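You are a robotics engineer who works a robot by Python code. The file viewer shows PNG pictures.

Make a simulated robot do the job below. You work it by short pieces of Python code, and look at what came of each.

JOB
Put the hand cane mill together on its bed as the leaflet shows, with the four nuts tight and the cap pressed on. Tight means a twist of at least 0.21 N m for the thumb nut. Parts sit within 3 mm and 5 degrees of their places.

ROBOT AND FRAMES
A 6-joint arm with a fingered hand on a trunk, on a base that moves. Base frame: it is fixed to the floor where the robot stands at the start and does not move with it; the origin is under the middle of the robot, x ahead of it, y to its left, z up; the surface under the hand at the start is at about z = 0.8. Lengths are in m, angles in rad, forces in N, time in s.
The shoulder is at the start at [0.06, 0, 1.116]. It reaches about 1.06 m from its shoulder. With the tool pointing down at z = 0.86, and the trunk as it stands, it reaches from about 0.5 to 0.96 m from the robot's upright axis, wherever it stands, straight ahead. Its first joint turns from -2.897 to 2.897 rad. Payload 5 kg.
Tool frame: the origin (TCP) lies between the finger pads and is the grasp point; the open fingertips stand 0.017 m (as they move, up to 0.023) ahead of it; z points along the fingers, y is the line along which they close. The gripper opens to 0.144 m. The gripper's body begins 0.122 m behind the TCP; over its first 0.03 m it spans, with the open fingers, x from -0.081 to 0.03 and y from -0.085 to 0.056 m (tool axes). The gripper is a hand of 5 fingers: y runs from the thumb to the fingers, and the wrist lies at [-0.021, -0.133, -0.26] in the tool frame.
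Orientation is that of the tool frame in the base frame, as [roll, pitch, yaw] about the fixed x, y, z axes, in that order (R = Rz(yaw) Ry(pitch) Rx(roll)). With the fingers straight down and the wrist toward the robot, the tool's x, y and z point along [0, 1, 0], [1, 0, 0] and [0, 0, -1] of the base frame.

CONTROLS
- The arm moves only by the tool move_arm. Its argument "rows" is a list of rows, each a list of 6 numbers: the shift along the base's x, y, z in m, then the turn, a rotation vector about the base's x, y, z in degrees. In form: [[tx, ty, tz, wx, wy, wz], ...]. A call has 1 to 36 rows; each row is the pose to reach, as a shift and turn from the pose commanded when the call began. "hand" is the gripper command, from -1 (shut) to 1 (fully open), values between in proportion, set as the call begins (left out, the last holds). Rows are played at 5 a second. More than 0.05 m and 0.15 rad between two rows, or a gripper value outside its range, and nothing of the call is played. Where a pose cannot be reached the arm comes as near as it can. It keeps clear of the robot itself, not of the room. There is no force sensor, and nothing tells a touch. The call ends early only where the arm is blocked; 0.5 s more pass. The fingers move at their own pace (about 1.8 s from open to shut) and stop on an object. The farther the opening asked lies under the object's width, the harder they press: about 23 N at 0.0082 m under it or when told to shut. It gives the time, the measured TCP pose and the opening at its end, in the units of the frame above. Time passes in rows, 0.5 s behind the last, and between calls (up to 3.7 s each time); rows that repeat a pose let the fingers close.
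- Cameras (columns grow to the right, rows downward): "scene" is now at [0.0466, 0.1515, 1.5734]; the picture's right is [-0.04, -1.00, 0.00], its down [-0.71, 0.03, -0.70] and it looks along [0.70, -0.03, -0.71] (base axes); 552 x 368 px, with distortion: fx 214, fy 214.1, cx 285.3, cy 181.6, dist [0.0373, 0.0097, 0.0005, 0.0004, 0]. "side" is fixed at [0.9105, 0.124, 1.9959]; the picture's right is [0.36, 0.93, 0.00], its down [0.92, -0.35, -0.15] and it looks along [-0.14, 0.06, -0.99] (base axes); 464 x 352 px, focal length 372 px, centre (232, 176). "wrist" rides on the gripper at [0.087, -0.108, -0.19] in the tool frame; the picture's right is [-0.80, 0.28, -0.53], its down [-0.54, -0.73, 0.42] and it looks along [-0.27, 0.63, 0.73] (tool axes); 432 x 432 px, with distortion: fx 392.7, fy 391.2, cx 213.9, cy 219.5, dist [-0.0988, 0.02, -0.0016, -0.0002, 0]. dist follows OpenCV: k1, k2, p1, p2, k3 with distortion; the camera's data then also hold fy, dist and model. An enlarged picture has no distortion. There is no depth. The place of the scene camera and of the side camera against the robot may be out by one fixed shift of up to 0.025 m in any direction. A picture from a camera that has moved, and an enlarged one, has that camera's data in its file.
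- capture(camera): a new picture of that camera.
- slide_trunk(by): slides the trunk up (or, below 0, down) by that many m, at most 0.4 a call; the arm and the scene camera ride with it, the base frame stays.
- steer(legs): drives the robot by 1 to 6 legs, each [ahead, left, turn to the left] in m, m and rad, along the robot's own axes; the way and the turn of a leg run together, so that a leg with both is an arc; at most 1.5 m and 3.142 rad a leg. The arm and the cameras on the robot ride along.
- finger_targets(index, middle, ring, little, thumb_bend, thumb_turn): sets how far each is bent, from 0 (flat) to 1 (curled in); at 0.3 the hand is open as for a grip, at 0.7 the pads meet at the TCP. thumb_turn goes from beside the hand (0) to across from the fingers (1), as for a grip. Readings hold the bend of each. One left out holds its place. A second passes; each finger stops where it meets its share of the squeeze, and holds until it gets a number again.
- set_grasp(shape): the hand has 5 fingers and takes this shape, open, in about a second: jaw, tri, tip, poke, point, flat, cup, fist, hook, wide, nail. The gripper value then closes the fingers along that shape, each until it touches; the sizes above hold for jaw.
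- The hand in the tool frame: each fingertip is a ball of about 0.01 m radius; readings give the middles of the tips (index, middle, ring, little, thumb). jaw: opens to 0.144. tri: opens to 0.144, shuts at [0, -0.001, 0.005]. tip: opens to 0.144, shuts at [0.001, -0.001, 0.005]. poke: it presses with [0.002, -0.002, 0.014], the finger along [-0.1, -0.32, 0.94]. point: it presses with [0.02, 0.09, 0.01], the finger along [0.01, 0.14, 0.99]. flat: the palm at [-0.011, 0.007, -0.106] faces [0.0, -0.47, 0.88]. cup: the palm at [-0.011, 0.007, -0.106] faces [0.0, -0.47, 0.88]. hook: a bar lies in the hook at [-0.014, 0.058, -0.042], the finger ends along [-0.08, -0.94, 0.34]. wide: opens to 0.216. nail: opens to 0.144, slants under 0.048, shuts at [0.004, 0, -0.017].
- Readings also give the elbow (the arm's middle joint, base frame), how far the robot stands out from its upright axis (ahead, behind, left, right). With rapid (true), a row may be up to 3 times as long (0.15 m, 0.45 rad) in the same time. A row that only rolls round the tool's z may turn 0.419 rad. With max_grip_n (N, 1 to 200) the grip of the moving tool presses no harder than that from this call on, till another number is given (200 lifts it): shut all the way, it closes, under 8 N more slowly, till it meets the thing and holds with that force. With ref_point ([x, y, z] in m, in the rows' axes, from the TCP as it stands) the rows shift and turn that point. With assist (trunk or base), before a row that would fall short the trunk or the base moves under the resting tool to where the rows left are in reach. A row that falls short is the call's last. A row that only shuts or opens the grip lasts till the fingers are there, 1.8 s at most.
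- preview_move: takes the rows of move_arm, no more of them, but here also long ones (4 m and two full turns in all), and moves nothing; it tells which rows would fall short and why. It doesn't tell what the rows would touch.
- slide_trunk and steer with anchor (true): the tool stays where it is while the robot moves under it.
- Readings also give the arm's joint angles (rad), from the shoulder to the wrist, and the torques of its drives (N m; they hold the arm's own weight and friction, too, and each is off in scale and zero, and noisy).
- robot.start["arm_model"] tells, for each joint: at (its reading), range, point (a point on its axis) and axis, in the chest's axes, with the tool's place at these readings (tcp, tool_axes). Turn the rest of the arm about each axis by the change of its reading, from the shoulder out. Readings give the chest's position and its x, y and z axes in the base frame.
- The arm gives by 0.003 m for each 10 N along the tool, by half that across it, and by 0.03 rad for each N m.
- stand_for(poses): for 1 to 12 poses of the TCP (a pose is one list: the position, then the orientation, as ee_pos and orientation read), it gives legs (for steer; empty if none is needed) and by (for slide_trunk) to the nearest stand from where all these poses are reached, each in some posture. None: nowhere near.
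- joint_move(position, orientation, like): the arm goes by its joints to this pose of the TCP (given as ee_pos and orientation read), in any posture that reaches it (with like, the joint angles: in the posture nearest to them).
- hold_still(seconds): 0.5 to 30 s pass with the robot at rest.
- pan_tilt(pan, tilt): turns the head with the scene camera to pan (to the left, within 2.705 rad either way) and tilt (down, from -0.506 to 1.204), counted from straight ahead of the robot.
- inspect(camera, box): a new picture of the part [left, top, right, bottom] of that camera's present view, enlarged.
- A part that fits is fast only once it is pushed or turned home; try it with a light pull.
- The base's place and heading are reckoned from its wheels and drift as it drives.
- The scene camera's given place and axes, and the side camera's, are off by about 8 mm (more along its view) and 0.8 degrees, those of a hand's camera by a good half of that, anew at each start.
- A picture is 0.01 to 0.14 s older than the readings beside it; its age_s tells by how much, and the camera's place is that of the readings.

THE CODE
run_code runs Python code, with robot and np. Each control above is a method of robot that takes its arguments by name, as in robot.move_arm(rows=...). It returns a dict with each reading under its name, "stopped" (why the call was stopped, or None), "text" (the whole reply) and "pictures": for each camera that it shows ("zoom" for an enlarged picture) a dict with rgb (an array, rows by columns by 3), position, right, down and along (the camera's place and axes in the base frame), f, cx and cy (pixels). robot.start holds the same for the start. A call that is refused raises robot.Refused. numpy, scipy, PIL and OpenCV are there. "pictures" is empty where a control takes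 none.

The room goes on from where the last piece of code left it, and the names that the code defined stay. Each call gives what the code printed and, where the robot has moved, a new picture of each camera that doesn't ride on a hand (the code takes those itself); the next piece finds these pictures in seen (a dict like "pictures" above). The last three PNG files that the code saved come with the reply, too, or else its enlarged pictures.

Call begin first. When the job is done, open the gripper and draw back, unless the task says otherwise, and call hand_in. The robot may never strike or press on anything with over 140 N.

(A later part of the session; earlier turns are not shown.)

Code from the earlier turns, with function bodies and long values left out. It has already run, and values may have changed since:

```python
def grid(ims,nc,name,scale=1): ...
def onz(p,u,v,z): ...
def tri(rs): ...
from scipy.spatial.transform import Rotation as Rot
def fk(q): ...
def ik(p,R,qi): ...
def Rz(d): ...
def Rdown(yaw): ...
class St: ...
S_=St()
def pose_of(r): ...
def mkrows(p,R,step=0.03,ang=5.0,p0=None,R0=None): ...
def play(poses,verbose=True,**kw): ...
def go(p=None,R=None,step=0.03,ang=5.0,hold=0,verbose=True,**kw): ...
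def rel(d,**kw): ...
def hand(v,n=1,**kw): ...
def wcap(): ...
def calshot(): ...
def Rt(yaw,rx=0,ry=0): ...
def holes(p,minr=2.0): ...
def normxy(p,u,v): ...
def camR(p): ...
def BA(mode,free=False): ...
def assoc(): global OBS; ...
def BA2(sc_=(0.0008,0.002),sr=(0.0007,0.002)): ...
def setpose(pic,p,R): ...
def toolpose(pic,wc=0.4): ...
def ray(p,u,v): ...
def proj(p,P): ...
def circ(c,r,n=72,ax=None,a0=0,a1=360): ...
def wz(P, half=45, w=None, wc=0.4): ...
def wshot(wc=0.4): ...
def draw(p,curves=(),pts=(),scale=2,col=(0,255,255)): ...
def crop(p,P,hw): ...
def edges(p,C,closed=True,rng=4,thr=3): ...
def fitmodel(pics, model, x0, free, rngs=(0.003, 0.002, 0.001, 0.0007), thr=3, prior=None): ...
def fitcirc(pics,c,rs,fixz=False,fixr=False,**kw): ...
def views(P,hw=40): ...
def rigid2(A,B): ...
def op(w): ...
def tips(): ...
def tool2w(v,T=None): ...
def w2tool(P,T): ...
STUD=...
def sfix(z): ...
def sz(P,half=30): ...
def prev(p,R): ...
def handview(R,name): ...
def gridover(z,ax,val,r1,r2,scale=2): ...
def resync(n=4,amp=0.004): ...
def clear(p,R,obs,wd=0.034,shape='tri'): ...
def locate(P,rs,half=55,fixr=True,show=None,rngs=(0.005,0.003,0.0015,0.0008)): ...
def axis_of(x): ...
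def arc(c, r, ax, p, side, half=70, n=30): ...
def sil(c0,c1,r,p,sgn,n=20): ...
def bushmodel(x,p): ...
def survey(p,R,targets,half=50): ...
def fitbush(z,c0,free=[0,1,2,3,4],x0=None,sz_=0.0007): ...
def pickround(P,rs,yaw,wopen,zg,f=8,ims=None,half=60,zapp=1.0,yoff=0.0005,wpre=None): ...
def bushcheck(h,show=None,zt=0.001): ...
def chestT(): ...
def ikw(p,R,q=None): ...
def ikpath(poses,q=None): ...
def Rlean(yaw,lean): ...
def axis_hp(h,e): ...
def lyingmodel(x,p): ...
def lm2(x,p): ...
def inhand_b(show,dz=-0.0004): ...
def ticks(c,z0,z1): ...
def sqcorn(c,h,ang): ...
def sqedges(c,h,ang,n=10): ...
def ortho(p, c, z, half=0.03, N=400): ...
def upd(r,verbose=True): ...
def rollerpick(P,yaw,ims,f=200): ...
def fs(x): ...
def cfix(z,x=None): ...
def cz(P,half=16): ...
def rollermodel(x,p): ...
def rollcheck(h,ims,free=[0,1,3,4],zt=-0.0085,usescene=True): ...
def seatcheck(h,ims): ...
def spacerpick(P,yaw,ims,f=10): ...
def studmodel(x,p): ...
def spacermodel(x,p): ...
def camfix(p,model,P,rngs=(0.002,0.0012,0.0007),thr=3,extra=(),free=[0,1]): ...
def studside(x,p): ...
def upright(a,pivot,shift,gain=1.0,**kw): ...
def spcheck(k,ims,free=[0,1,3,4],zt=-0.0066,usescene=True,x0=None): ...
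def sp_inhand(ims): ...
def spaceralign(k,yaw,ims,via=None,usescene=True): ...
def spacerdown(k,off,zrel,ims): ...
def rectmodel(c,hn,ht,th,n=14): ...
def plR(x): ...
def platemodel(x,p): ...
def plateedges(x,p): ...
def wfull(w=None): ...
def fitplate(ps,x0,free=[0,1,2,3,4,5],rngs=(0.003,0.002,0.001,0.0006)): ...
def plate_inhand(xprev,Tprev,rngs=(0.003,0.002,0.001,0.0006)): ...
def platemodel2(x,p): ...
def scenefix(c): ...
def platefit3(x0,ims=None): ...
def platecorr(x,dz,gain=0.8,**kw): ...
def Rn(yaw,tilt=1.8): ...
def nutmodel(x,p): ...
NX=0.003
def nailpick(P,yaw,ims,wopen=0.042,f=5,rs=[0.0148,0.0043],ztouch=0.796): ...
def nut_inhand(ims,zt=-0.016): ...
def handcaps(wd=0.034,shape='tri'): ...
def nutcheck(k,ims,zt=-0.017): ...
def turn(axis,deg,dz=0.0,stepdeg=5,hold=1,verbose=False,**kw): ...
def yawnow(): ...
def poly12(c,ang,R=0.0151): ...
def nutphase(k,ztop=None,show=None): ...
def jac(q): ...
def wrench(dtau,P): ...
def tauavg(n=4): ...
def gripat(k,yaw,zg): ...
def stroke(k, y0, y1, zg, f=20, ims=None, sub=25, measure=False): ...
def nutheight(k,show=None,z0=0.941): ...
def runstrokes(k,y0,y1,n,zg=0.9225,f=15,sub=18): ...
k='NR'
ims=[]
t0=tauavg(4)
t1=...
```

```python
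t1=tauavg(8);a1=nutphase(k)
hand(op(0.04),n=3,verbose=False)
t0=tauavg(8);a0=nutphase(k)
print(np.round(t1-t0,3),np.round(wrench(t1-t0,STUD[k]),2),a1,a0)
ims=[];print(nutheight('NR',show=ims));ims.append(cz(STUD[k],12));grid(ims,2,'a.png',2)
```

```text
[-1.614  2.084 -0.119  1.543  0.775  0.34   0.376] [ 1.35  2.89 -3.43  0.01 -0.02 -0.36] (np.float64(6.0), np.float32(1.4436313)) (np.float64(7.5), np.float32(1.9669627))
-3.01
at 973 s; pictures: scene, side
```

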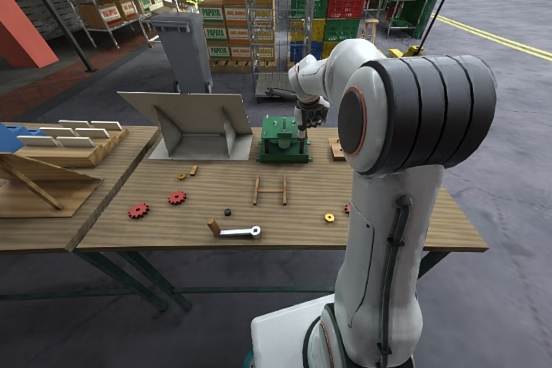

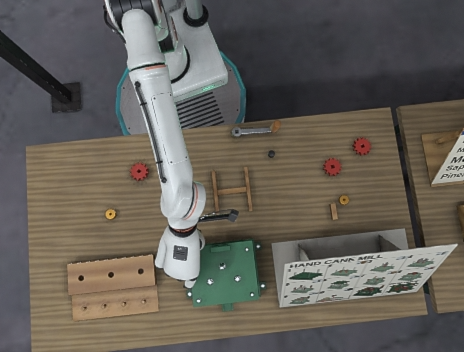

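```python
def tighten(k,y0,deg,zg=0.922,ims=None,f=200,st=6):
    rel([0,0,0.002],verbose=False)
    if abs(y0-yawnow())>0.5: turn(STUD[k],y0-yawnow(),stepdeg=8,hold=0)
    go(*gripat(k,y0,zg),hold=1,verbose=False)
    a0=nutphase(k,show=ims)[0];prev=a0;log=[]
    hand(-1,n=3,max_grip_n=f,verbose=False);wd=S_.r['width']
    n=int(np.ceil(abs(deg)/st))
    for i in range(n):
        turn(STUD[k],deg/n,dz=0,stepdeg=3)
        a=nutphase(k,show=ims if i==n-1 else None)[0];log.append(float((a-prev+15)%30-15));prev=a
    t1=tauavg(6)
    hand(op(0.04),n=3,verbose=False)
    t0=tauavg(6);a=nutphase(k,show=ims)[0]
    W=wrench(t1-t0,STUD[k])
    print(k,'w',wd,'steps',log,'spring',(a-prev+15)%30-15,'F',np.round(W[:3],1),'T',np.round(W[3:],2),'dtau7 %.2f'%(t1-t0)[6])
    return W[5]
ims=[];tighten('NR',-6,-18,ims=ims);ims.append(cz(STUD['NR'],12));grid(ims,4,'a.png',1)
```

```text
NR w 0.0216 steps [-6.5, 9.0, -1.5] spring 9.5 F [-1.4  0.8  0.9] T [ 0.02  0.02 -0.26] dtau7 0.20
at 987 s; pictures: scene, side
```

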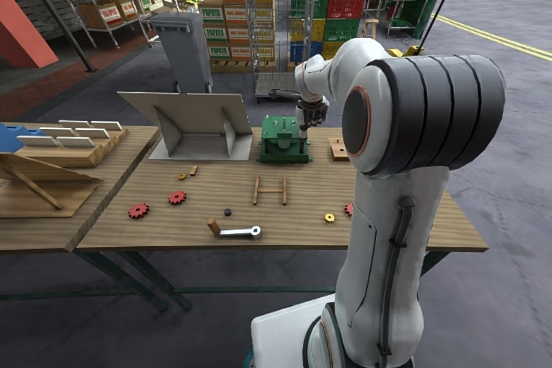

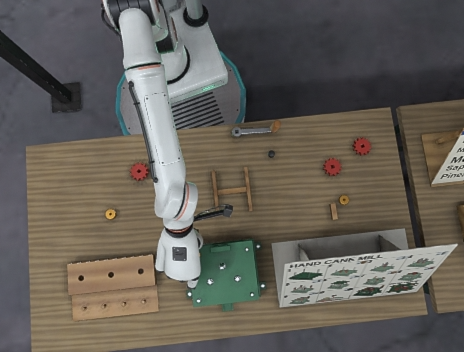

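```python
print([np.asarray(i['rgb'] if isinstance(i,dict) else i).shape for i in ims])
grid([i for i in ims if not isinstance(i,dict)],3,'a.png',1)
```

```text
[(432, 432, 3), (432, 432, 3), (432, 432, 3), (372, 552, 3)]
at 987 s; pictures: a.png
```

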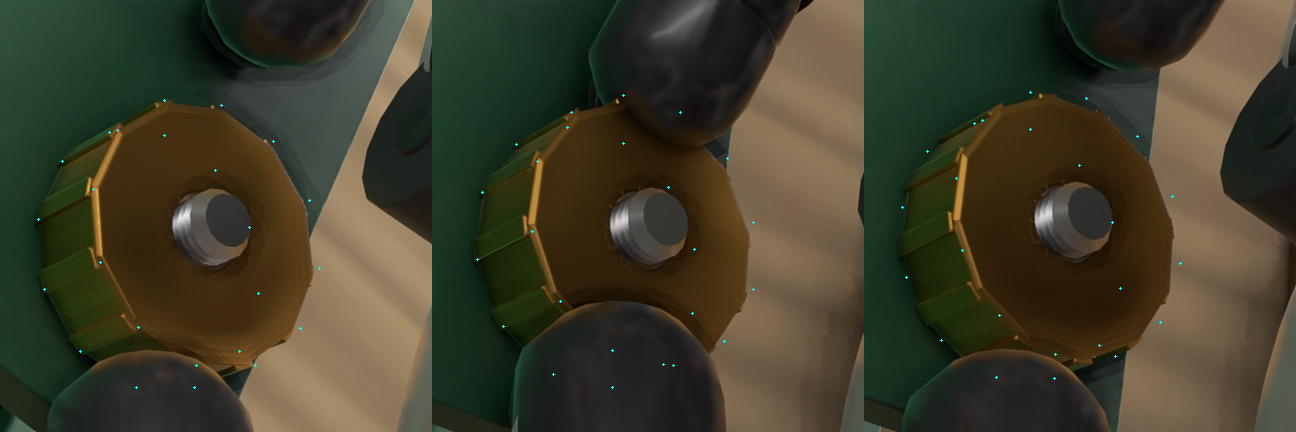

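```python
def profile(k,y0,deg,zg=0.922,f=200,st=6,ims=None,navg=3):
    n=int(np.ceil(abs(deg)/st));res=[]
    for closed in (0,1):
        if abs(y0+3-yawnow())>0.5: turn(STUD[k],y0+3-yawnow(),stepdeg=8,hold=0)
        go(*gripat(k,y0,zg),hold=1,verbose=False)
        if closed: hand(-1,n=3,max_grip_n=f,verbose=False);wd=S_.r['width']
        T=[]
        for i in range(n):
            turn(STUD[k],deg/n,dz=0,stepdeg=3);T.append(tauavg(navg))
        if closed:
            t1=T[-1];hand(op(0.04),n=3,verbose=False);t0=tauavg(4)
        if ims is not None: ims.append(wz(STUD[k]-[0,0,0.006],42))
        res.append(np.array(T))
    D=res[1]-res[0]
    print(k,'w',wd,'tau7',np.round(D[:,6],2),'twist',np.round([wrench(d,STUD[k])[5] for d in D],2),'release',np.round(wrench(t1-t0,STUD[k]),2),'%.2f'%(t1-t0)[6])
    return D
ims=[];D=profile('NR',6,-42,ims=ims);grid(ims,2,'a.png',1.5)
```

```text
NR w 0.0227 tau7 [0.17 0.15 0.26 0.35 0.2  0.25 0.27] twist [-0.19 -0.14 -0.28 -0.42 -0.42 -0.42 -0.4 ] release [ 0.27 -0.16 -4.45 -0.    0.03 -0.38] 0.24
at 1024 s; pictures: scene, side, a.png
```

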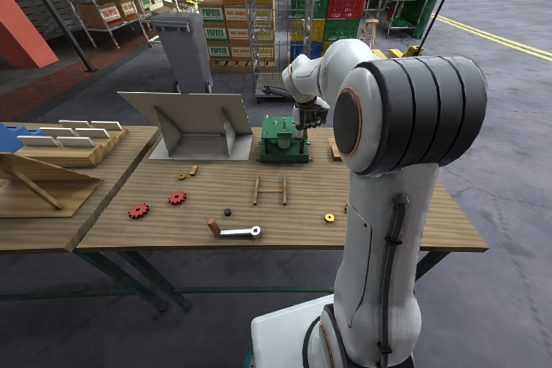

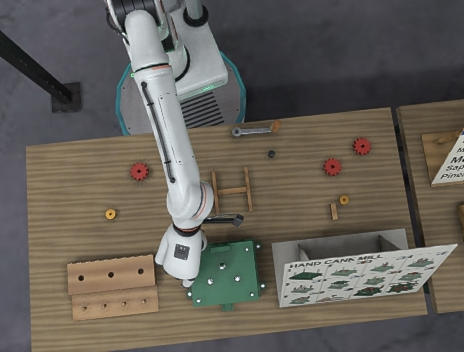

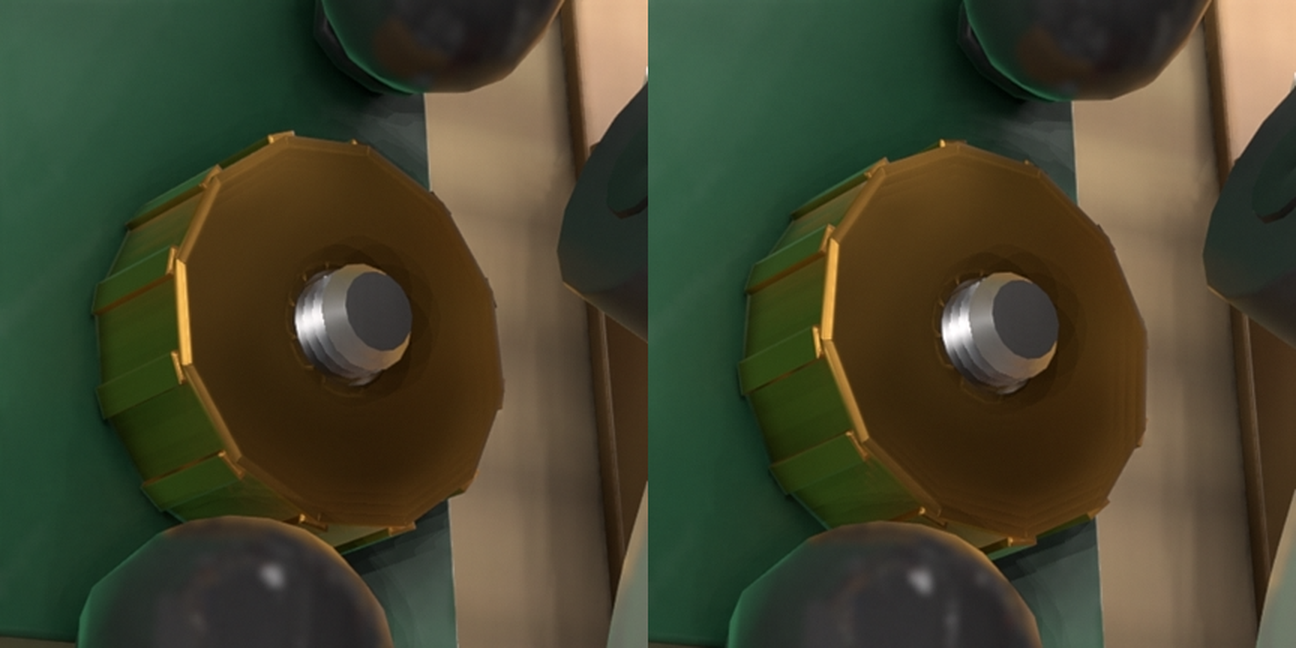

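```python
rel([0,0,0.03],step=0.008,verbose=False);rel([0,0,0.05],verbose=False)
N2=np.array([0.7089,-0.2049,0.8114])
tg=[(np.r_[N2[:2],1.0],Rdown(0)),(np.r_[N2[:2],0.90],Rdown(0)),(np.r_[N2[:2],0.795],Rdown(0))]
print(ikpath(tg))
go([0.85,-0.08,1.02],Rdown(0),verbose=False)
go(np.r_[N2[:2],0.93],Rdown(0),hold=1)
ims=[];P,e=locate(N2,[0.0148,0.0043],show=ims);print(P,e);ims.append(wshot());grid(ims,3,'a.png',1)
```

```text
[ 0.7089 -0.2049  1.    ] q [ 0.86  0.04  0.    1.75  0.26  1.16 -1.41] err 0.0000 min|q6| 0.83
[ 0.7089 -0.2049  0.9   ] q [ 0.86  0.1   0.    1.92  0.45  0.92 -1.52] err 0.0000 min|q6| 0.92
[ 0.7089 -0.2049  0.795 ] q [ 0.86  0.24  0.    2.03  0.72  0.72 -1.74] err 0.0000 min|q6| 0.72
[array([ 0.8632,  0.0382,  0.    ,  1.7455,  0.2646,  1.1562, -1.4112]), array([ 0.863 ,  0.1045,  0.    ,  1.9188,  0.4523,  0.9241, -1.5234]), array([ 0.8629,  0.2442,  0.    ,  2.029 ,  0.724 ,  0.717 , -1.7421])]
t=1030.0 pos [ 0.7118 -0.2041  0.9293] err mm [ 2.9  0.8 -0.7] deg [ 0.11  0.15 -0.16] w 0.04 stop None
locate [ 0.7073 -0.2063  0.8114  0.0148  0.0043] d mm [-1.6 -1.4  0. ] res 0.046 135
[ 0.7073 -0.2063  0.8114] 0.045547173768439184
at 1030 s; pictures: scene, side, a.png
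```

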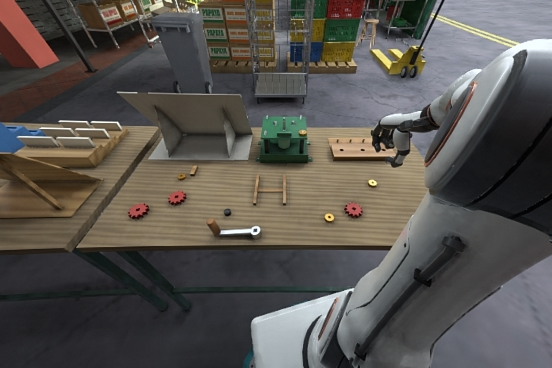

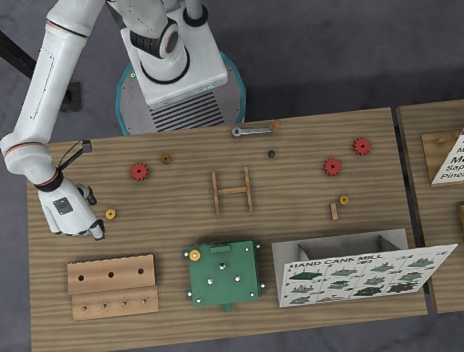

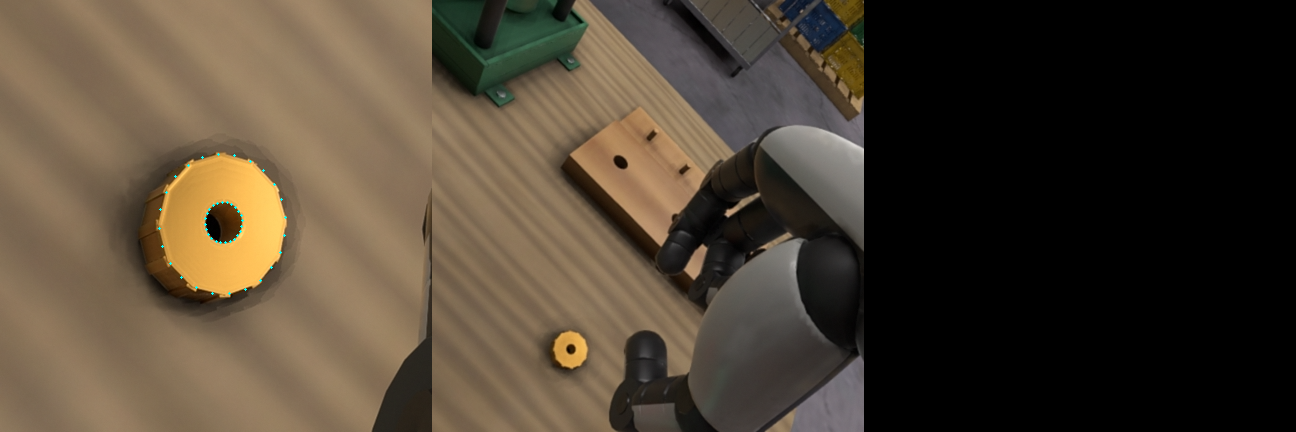

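```python
ims=[];N2=nailpick(P,0,ims);x,z=nut_inhand(ims);grid(ims,3,'a.png',1)
```

```text
locate [ 0.708  -0.2062  0.8114  0.0148  0.0043] d mm [0.7 0.1 0. ] res 0.084 132
t=1033.6 pos [ 0.7113 -0.2086  0.804 ] err mm [2.8 0.6 1. ] deg [ 0.11  0.15 -0.16] w 0.0409 stop None
[-0.9, -24.9, -0.32, -15.35, 1.38, 0.37, -0.08]
locate [ 0.7076 -0.2061  0.8114  0.0148  0.0043] d mm [-0.4  0.1  0. ] res 0.136 128
0.798 0.7973 -26.17 -15.02
0.7968 0.7969 -26.04 -14.47
0.7956 0.7958 -25.34 -14.4
0.7944 0.7943 -24.83 -13.83
t=1037.8 pos [ 0.7102 -0.2093  0.7938] err mm [ 1.7 -0.1 -0.6] deg [ 0.06 -0.03 -0.22] w 0.0231 stop None
[[ 0.0043  0.0194 -0.0168]
 [ 0.0023 -0.0254 -0.0182]]
t=1039.1 pos [ 0.711  -0.2095  0.8111] err mm [ 2.5 -0.3  0.7] deg [ 0.06 -0.03 -0.22] w 0.0225 stop None
[[ 0.0043  0.0194 -0.0168]
 [ 0.0023 -0.0254 -0.0182]]
nut tilt [ 1.2 -3.8] 0.164 top in tool [  2.6  -1.  -16. ]
at 1039 s; pictures: scene, side, a.png
```

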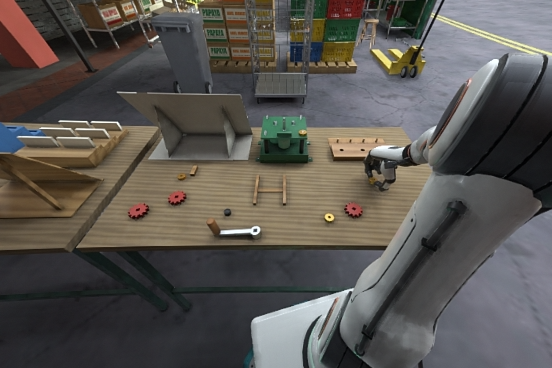

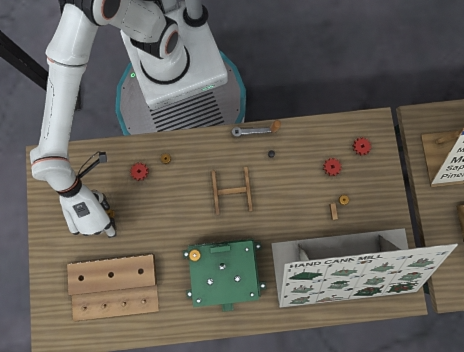

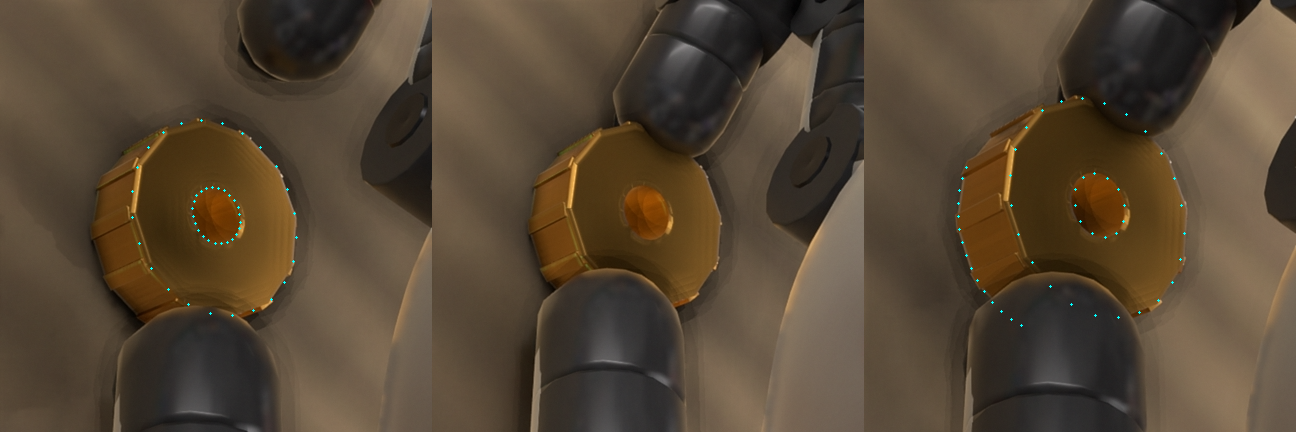

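```python
def overstud(k,yaw,via=None):
    R=Rdown(yaw)
    go(np.r_[S_.p[:2],S_.p[2]+0.03],step=0.008,verbose=False)
    go(np.r_[S_.p[:2],1.02],step=0.02,verbose=False)
    for v in (via or []): go(*v,step=0.025,verbose=False)
    go(np.r_[STUD[k][:2],1.02]-R@[NX,0,0],R,step=0.025,verbose=False)
    go(np.r_[STUD[k][:2],0.975]-R@[NX,0,0],step=0.015,verbose=False)
    go(np.r_[STUD[k][:2],0.957]-R@[NX,0,0],step=0.006,hold=2)
ikpath([(np.r_[S_.p[:2],1.02],S_.R),(np.r_[STUD['FR'][:2],1.02],Rdown(24)),(np.r_[STUD['FR'][:2],0.92],Rdown(24)),(np.r_[STUD['FR'][:2],0.92],Rdown(-20))])
```

```text
[ 0.7085 -0.2092  1.02  ] q [ 0.86  0.04  0.    1.7   0.23  1.21 -1.4 ] err 0.0000 min|q6| 0.80
[ 1.0349 -0.0203  1.02  ] q [ 0.32  0.83  0.    0.56 -0.01  1.52 -1.21] err 0.0000 min|q6| 1.18
[ 1.0349 -0.0203  0.92  ] q [ 0.32  0.76  0.    0.93  0.17  1.19 -1.24] err 0.0000 min|q6| 1.19
[ 1.0349 -0.0203  0.92  ] q [ 0.18  0.59  0.    1.19 -0.37  0.85  0.03] err 0.0000 min|q6| 0.83
at 1039 s; pictures: none, as the robot has not moved
```

```python
def overstud(k,yaw,via=None,zt=1.0):
    R=Rdown(yaw)
    go(np.r_[S_.p[:2],S_.p[2]+0.03],step=0.008,verbose=False)
    go(np.r_[S_.p[:2],zt],step=0.02,verbose=False)
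    for v in (via or []): go(*v,step=0.025,verbose=False)
    go(np.r_[STUD[k][:2],zt]-R@[NX,0,0],R,step=0.025,verbose=False)
    go(np.r_[STUD[k][:2],0.975]-R@[NX,0,0],step=0.015,verbose=False)
    go(np.r_[STUD[k][:2],0.957]-R@[NX,0,0],step=0.006,hold=2)
k='FR';overstud(k,22)
ims=[];off,x=nutcheck(k,ims,zt=-0.016);grid(ims,2,'a.png',0.9)
```

```text
t=1049.2 pos [ 1.0383 -0.0227  0.9569] err mm [ 2.3  0.4 -0.1] deg [-0.06  0.14 -0.22] w 0.0219 stop None
top in tool [  2.9  -0.9 -16. ] tilt [ 1.4 -3. ] foot-stud [ 0.2  0.3 18.8] 0.191
at 1049 s; pictures: scene, side, a.png
```

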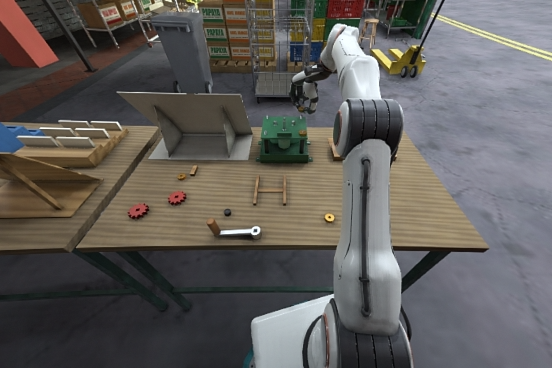

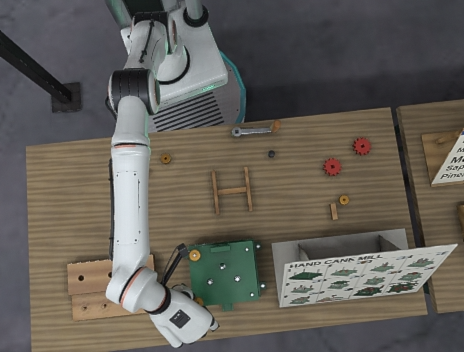

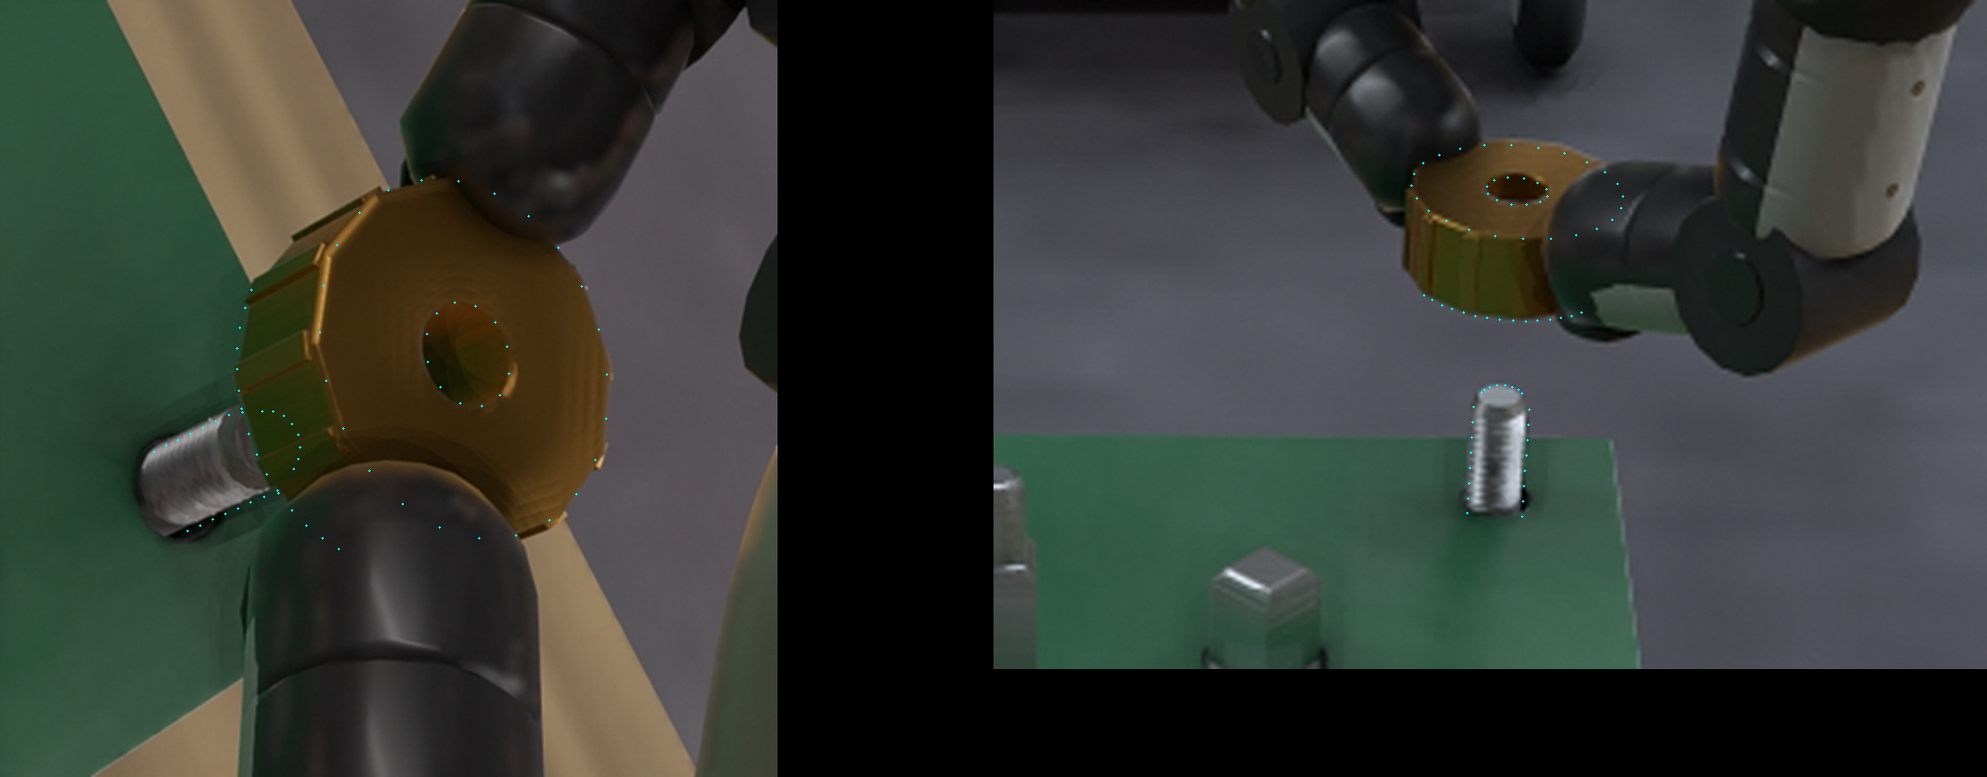

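```python
upright(axis_of(x),STUD[k]+off,[-off[0],-off[1],-off[2]+0.003],gain=0.8,step=.005,ang=2,hold=2)
ims=[];off,x=nutcheck(k,ims,zt=-0.016);grid(ims,2,'a.png',0.9)
```

```text
t=1050.5 pos [ 1.0377 -0.023   0.9411] err mm [ 1.8  0.5 -0.3] deg [ 0.04  0.22 -0.16] w 0.0219 stop None
top in tool [  3.1  -1.  -16. ] tilt [-0.2  0.8] foot-stud [-0.3  0.2  3. ] 0.123
at 1051 s; pictures: scene, side, a.png
```

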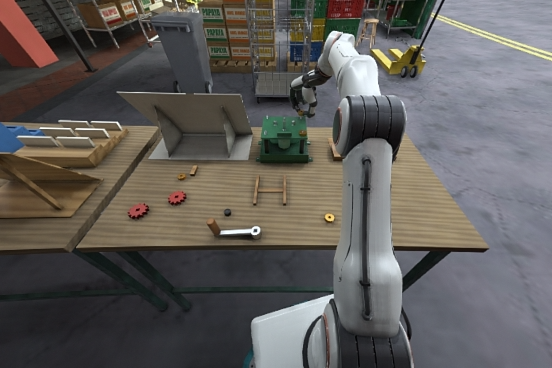

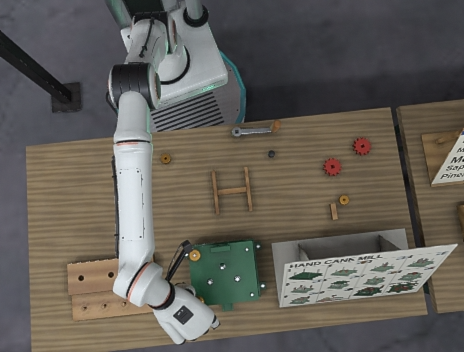

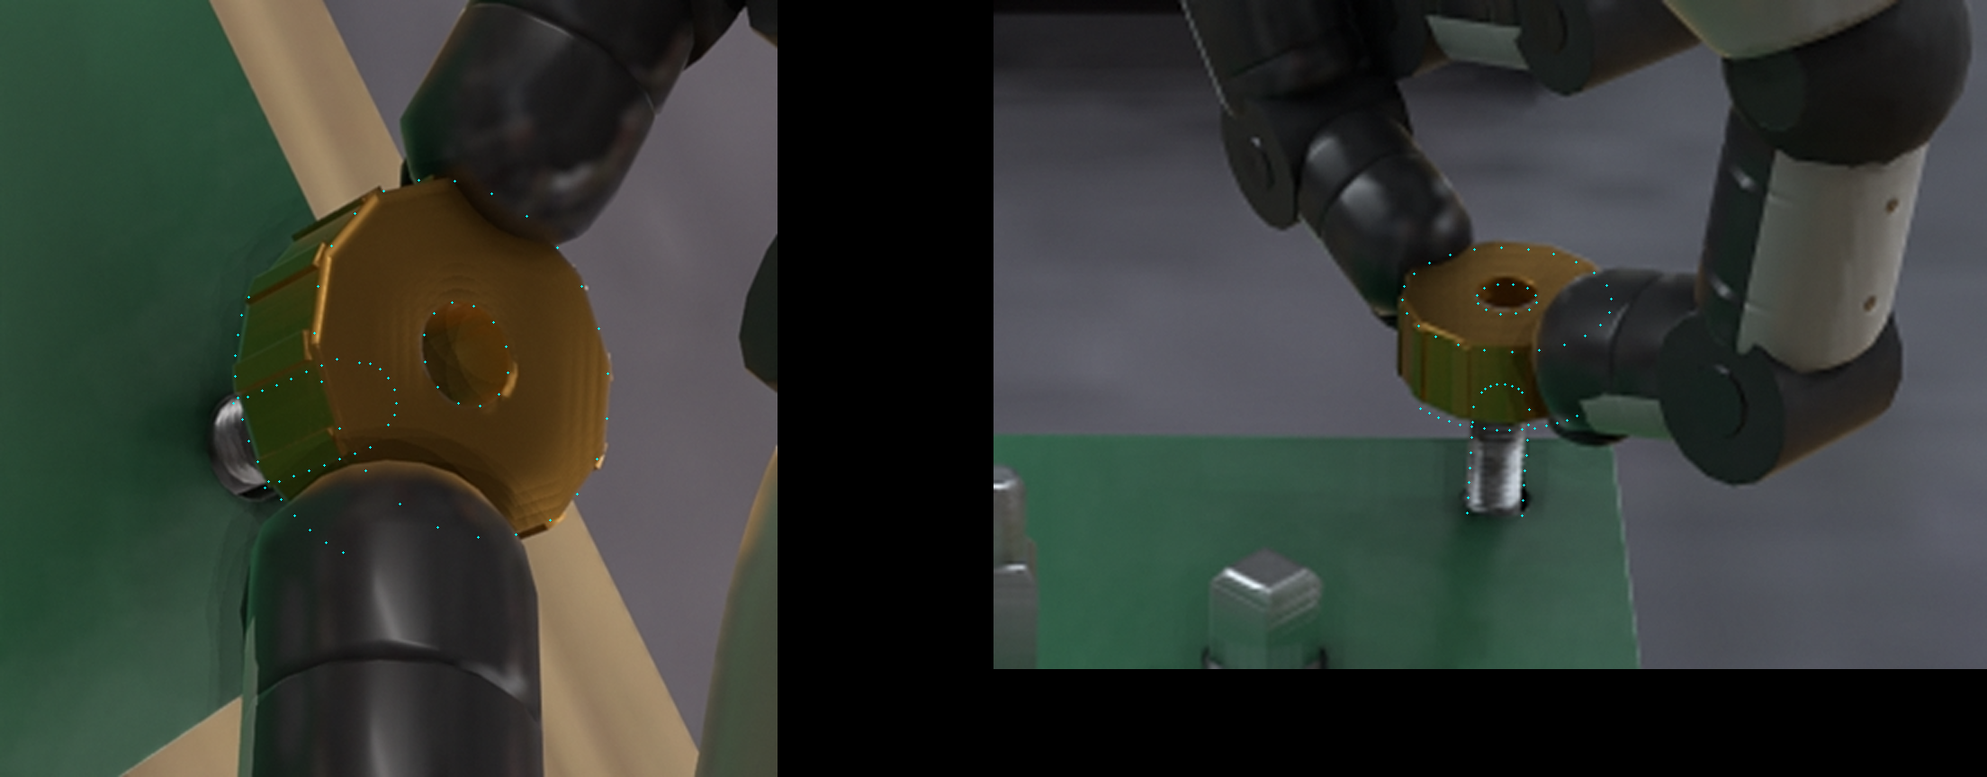

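```python
S_.p=S_.p+[0.002,0.0003,0]
def lower(zmin,st=0.0015,thr=1.2):
    t0=tauavg(2);log=[]
    while S_.p[2]-st>=zmin-1e-6:
        rel([0,0,-st],hold=1,verbose=False);tq=np.array(S_.r['joint torques'])-t0
        log.append((round(float(S_.p[2]),4),S_.r['ee_pos'][2],round(float(tq[1]),1),round(float(tq[3]),1)))
        if tq[3]>thr: break
    for l in log: print(l)
lower(0.922)
ims=[];off,x=nutcheck(k,ims,zt=-0.016);grid(ims,2,'a.png',0.9)
```

```text
(0.9399, 0.9393, -0.5, 0.2)
(0.9384, 0.9381, 0.0, -0.1)
(0.9369, 0.9379, -0.4, 0.3)
(0.9354, 0.9362, -0.4, 0.4)
(0.9339, 0.9338, -0.4, 0.3)
(0.9324, 0.9322, 0.0, -0.2)
(0.9309, 0.9305, -0.0, 0.1)
(0.9294, 0.9299, -0.1, -0.0)
(0.9279, 0.9279, -0.0, 0.3)
(0.9264, 0.927, -0.1, 0.3)
(0.9249, 0.9266, 1.7, 0.5)
(0.9234, 0.9262, 3.4, 2.2)
top in tool [  2.7  -0.7 -16. ] tilt [ 0.3 -1. ] foot-stud [  0.6   0.2 -13.5] 0.097
at 1058 s; pictures: scene, side, a.png
```

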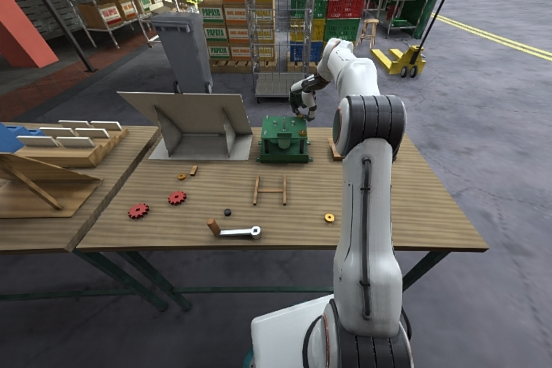

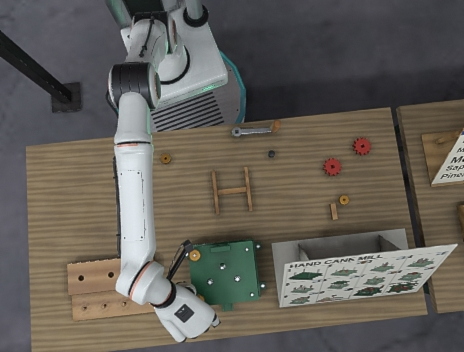

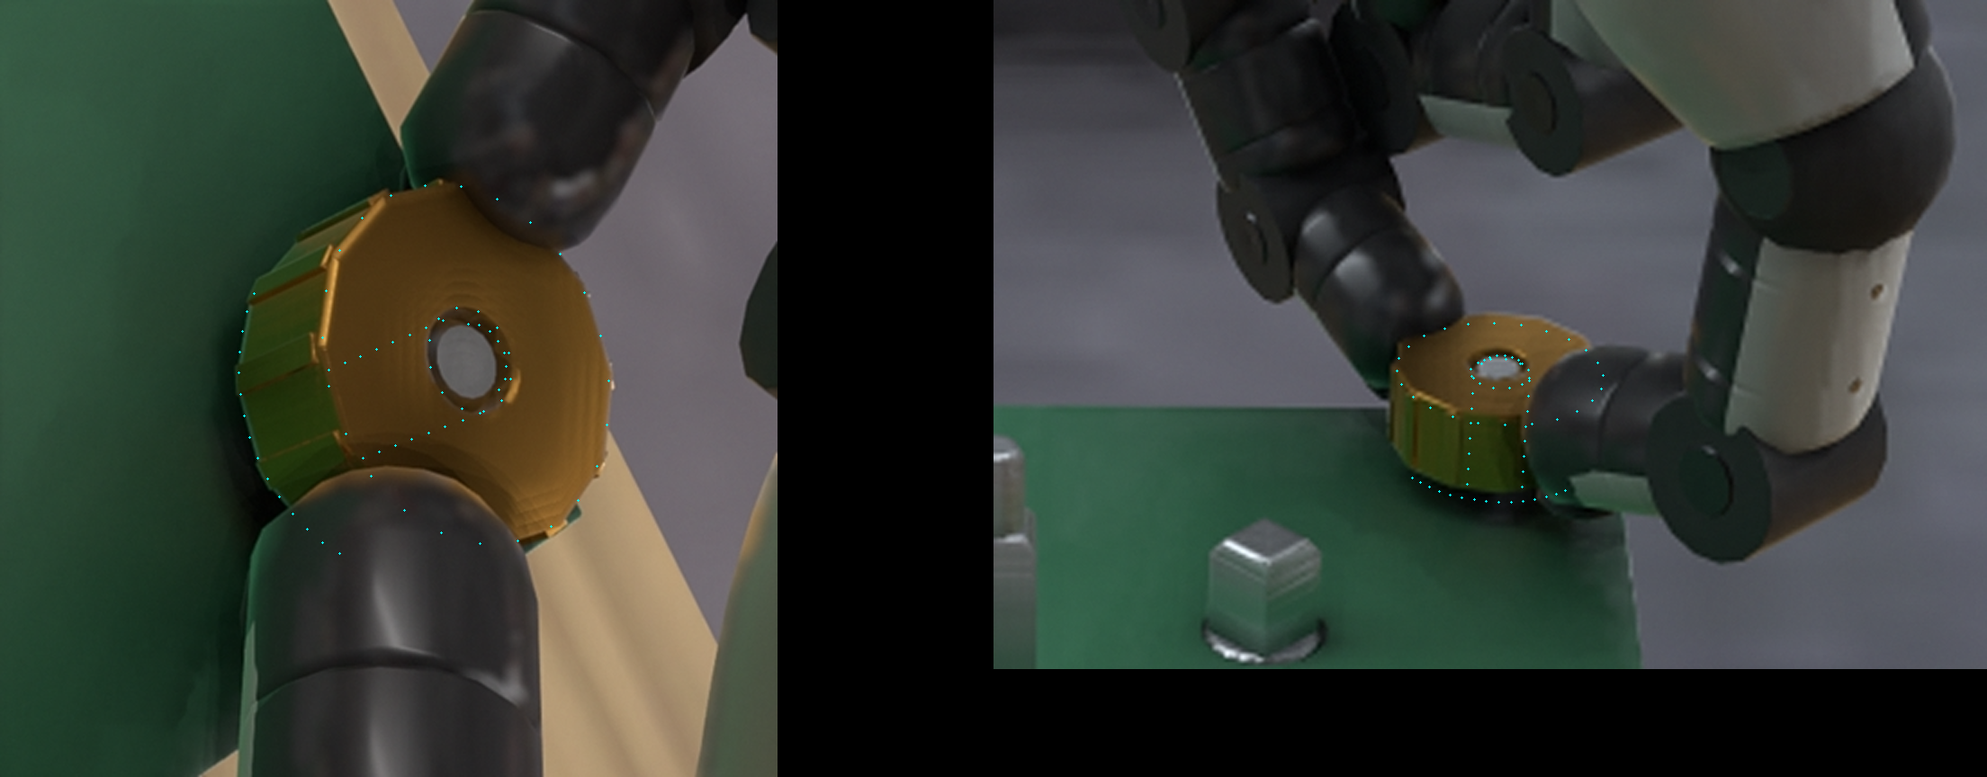

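```python
rel([0,0,0.001],verbose=False)
turn(STUD[k],-42,dz=-0.0003,stepdeg=4)
hand(op(0.04),n=2,verbose=False)
def qstroke(k,y0,y1,zg=0.9228,f=15,navg=2):
    rel([0,0,0.002],verbose=False)
    turn(STUD[k],y0-yawnow(),stepdeg=8,hold=0)
    go(*gripat(k,y0,zg),hold=1,verbose=False)
    hand(-1,n=2,max_grip_n=f,verbose=False);wd=S_.r['width']
    turn(STUD[k],y1-y0,dz=-0.0002,stepdeg=5)
    t1=tauavg(navg);hand(op(0.04),n=2,verbose=False);t0=tauavg(navg)
    W=wrench(t1-t0,STUD[k]);return W,wd
def qrun(k,y0,y1,n,zg=0.9228,f=15,ims=None,stop=0.24):
    for i in range(n):
        W,wd=qstroke(k,y0,y1,zg,f)
        h=nutheight(k)
        print(k,i,'w',wd,'F',np.round(W[:3],1),'Tz %.2f'%W[5],'h',h,'err',np.round((np.array(S_.r['ee_pos'])-S_.p)*1e3,1))
        if abs(W[5])>stop: break
    if ims is not None: ims.append(wz(STUD[k]-[0,0,0.006],42))
ims=[];ims.append(wz(STUD[k]-[0,0,0.006],42));qrun(k,26,-22,4,zg=0.9235,ims=ims);grid(ims,2,'a.png',1.5)
```

```text
FR 0 w 0.0215 F [0.2 0.9 2.6] Tz -0.02 h 0.07 err [ 0.5 -1.   0. ]
FR 1 w 0.0212 F [0.4 1.  0.4] Tz -0.06 h 0.05 err [ 0.3 -1.3  0.2]
FR 2 w 0.0223 F [-0.3  0.7 -0.1] Tz -0.02 h -0.27 err [1.5 0.4 0.6]
FR 3 w 0.0213 F [-4.   0.3  2.2] Tz -0.04 h -0.4 err [ 0.2 -0.7  1. ]
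at 1101 s; pictures: scene, side, a.png
```

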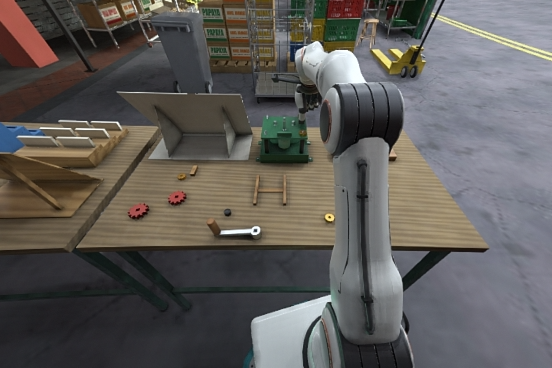

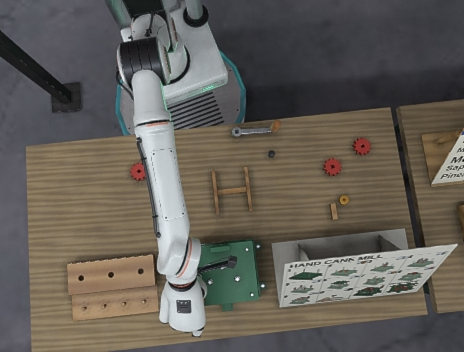

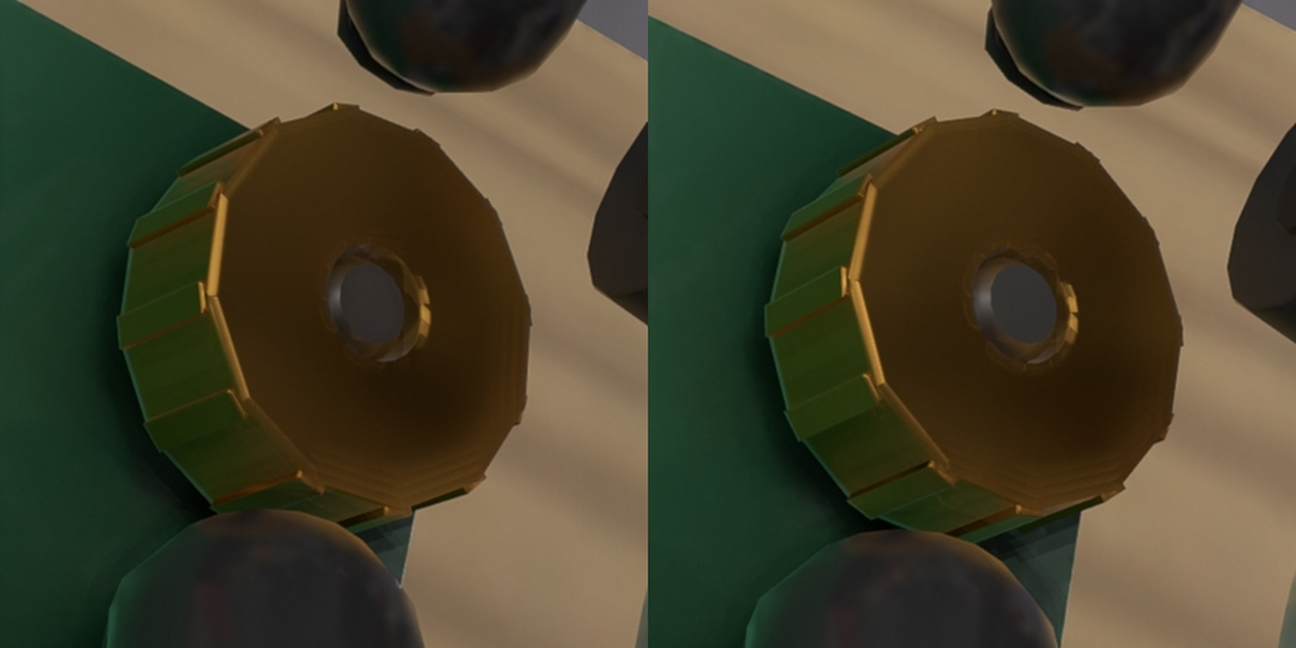

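```python
import time;tt=time.time()
ims=[]; qrun(k,26,-24,12,zg=0.9228,ims=ims); grid(ims,2,'a.png',1.5); print(time.time()-tt)
```

```text
FR 0 w 0.0211 F [1.9 0.7 2.3] Tz -0.06 h -0.75 err [ 0.1 -0.8  0.5]
FR 1 w 0.0222 F [ 0.3 -0.2  2.4] Tz 0.04 h -0.77 err [0.6 0.  1.1]
FR 2 w 0.0214 F [-0.2  0.7  0. ] Tz -0.01 h -0.9 err [-0.  -0.5  0.3]
FR 3 w 0.0229 F [-0.1  0.4  0.7] Tz -0.06 h -1.11 err [ 0.3 -0.3 -0.4]
FR 4 w 0.0237 F [0.2 1.  2.8] Tz -0.01 h -1.26 err [-0.3  0.2  1.5]
FR 5 w 0.0219 F [0.4 3.1 2.3] Tz -0.07 h -1.39 err [-1.  -0.5  0.9]
FR 6 w 0.0223 F [1.6 1.2 0.4] Tz -0.00 h -1.61 err [-0.2 -1.2 -0.1]
FR 7 w 0.0219 F [1.9 1.2 0.5] Tz 0.02 h -1.68 err [ 0.3 -1.4  1.4]
FR 8 w 0.0219 F [-0.1  0.6  0.3] Tz -0.05 h -1.92 err [-0.3 -0.7  0.3]
FR 9 w 0.022 F [0.4 1.2 0.2] Tz 0.00 h -2.04 err [ 1.3 -1.   1.1]
FR 10 w 0.023 F [-0.1  1.1  1.7] Tz 0.07 h -2.28 err [ 0.7 -0.8 -0.2]
FR 11 w 0.0226 F [ 0.6  0.7 -0.2] Tz 0.02 h -2.36 err [ 0.5 -0.4 -0.7]
104.88096117973328
at 1222 s; pictures: scene, side, a.png
```

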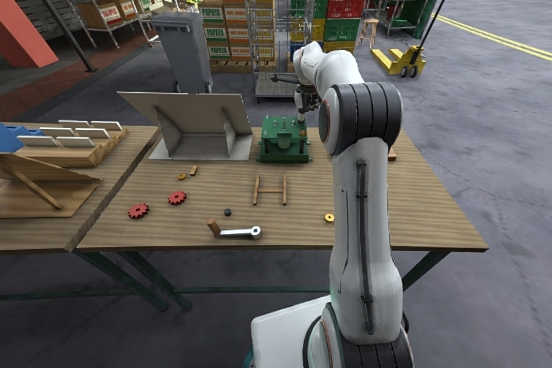

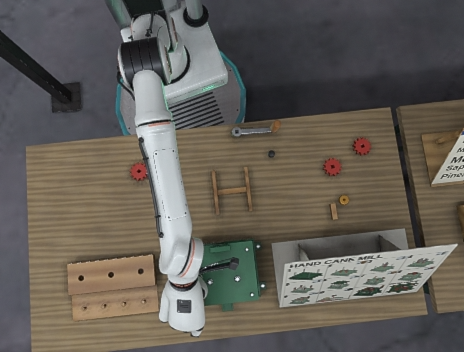

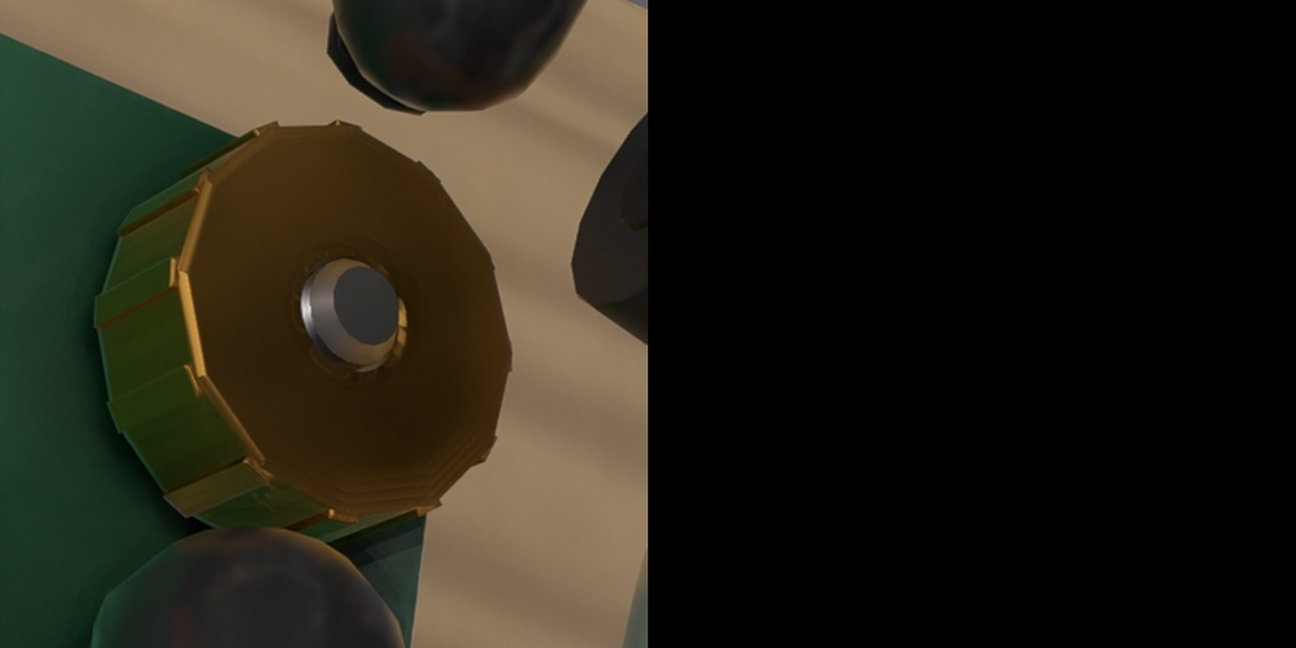

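```python
ims=[];qrun(k,26,-24,15,zg=0.9224,ims=ims,stop=0.2);grid(ims,1,'a.png',1.5)
```

```text
FR 0 w 0.0225 F [0.4 2.2 2.3] Tz -0.02 h -2.62 err [-0.1  1.1  0.8]
FR 1 w 0.0211 F [ 0.9  0.3 -0.4] Tz -0.00 h -2.64 err [ 1.4  0.2 -0.2]
FR 2 w 0.0219 F [0.9 1.5 0.1] Tz -0.00 h -2.81 err [ 0.6 -0.3  0.8]
FR 3 w 0.0216 F [1.  1.  0.4] Tz 0.07 h -2.84 err [-0.  -0.6 -0.4]
FR 4 w 0.0225 F [0.7 0.8 0. ] Tz 0.02 h -3.21 err [ 0.1 -0.1 -0.1]
FR 5 w 0.0222 F [-0.7  1.3 -1. ] Tz 0.04 h -3.2 err [-1.2  0.4  0.3]
FR 6 w 0.0235 F [1.3 1.1 2.2] Tz 0.00 h -3.55 err [ 1.8 -0.6  0.7]
FR 7 w 0.0222 F [ 1.5  0.7 -0.2] Tz -0.05 h -3.59 err [ 1.4 -0.3  1.1]
FR 8 w 0.0221 F [-0.1  0.8  0.2] Tz 0.01 h -3.89 err [ 0.4 -0.1 -0.3]
FR 9 w 0.0218 F [ 0.9  0.4 -0.5] Tz -0.01 h -4.01 err [ 0.1  0.3 -0.2]
FR 10 w 0.0212 F [-0.   2.3  0.1] Tz 0.05 h -4.1 err [-1.  -0.4  1.1]
FR 11 w 0.0238 F [0.7 0.8 0.4] Tz 0.01 h -4.2 err [-1.4  0.   0.4]
FR 12 w 0.0217 F [0.1 1.3 0.1] Tz 0.00 h -2.92 err [-0.4 -0.9  0.1]
FR 13 w 0.0217 F [ 0.8  1.3 -0.6] Tz -0.05 h -4.57 err [ 0.8 -0.3  1.4]
FR 14 w 0.0243 F [ 1.9  0.9 -0.6] Tz -0.11 h -4.54 err [0.5 0.1 0.9]
at 1369 s; pictures: scene, side, a.png
```

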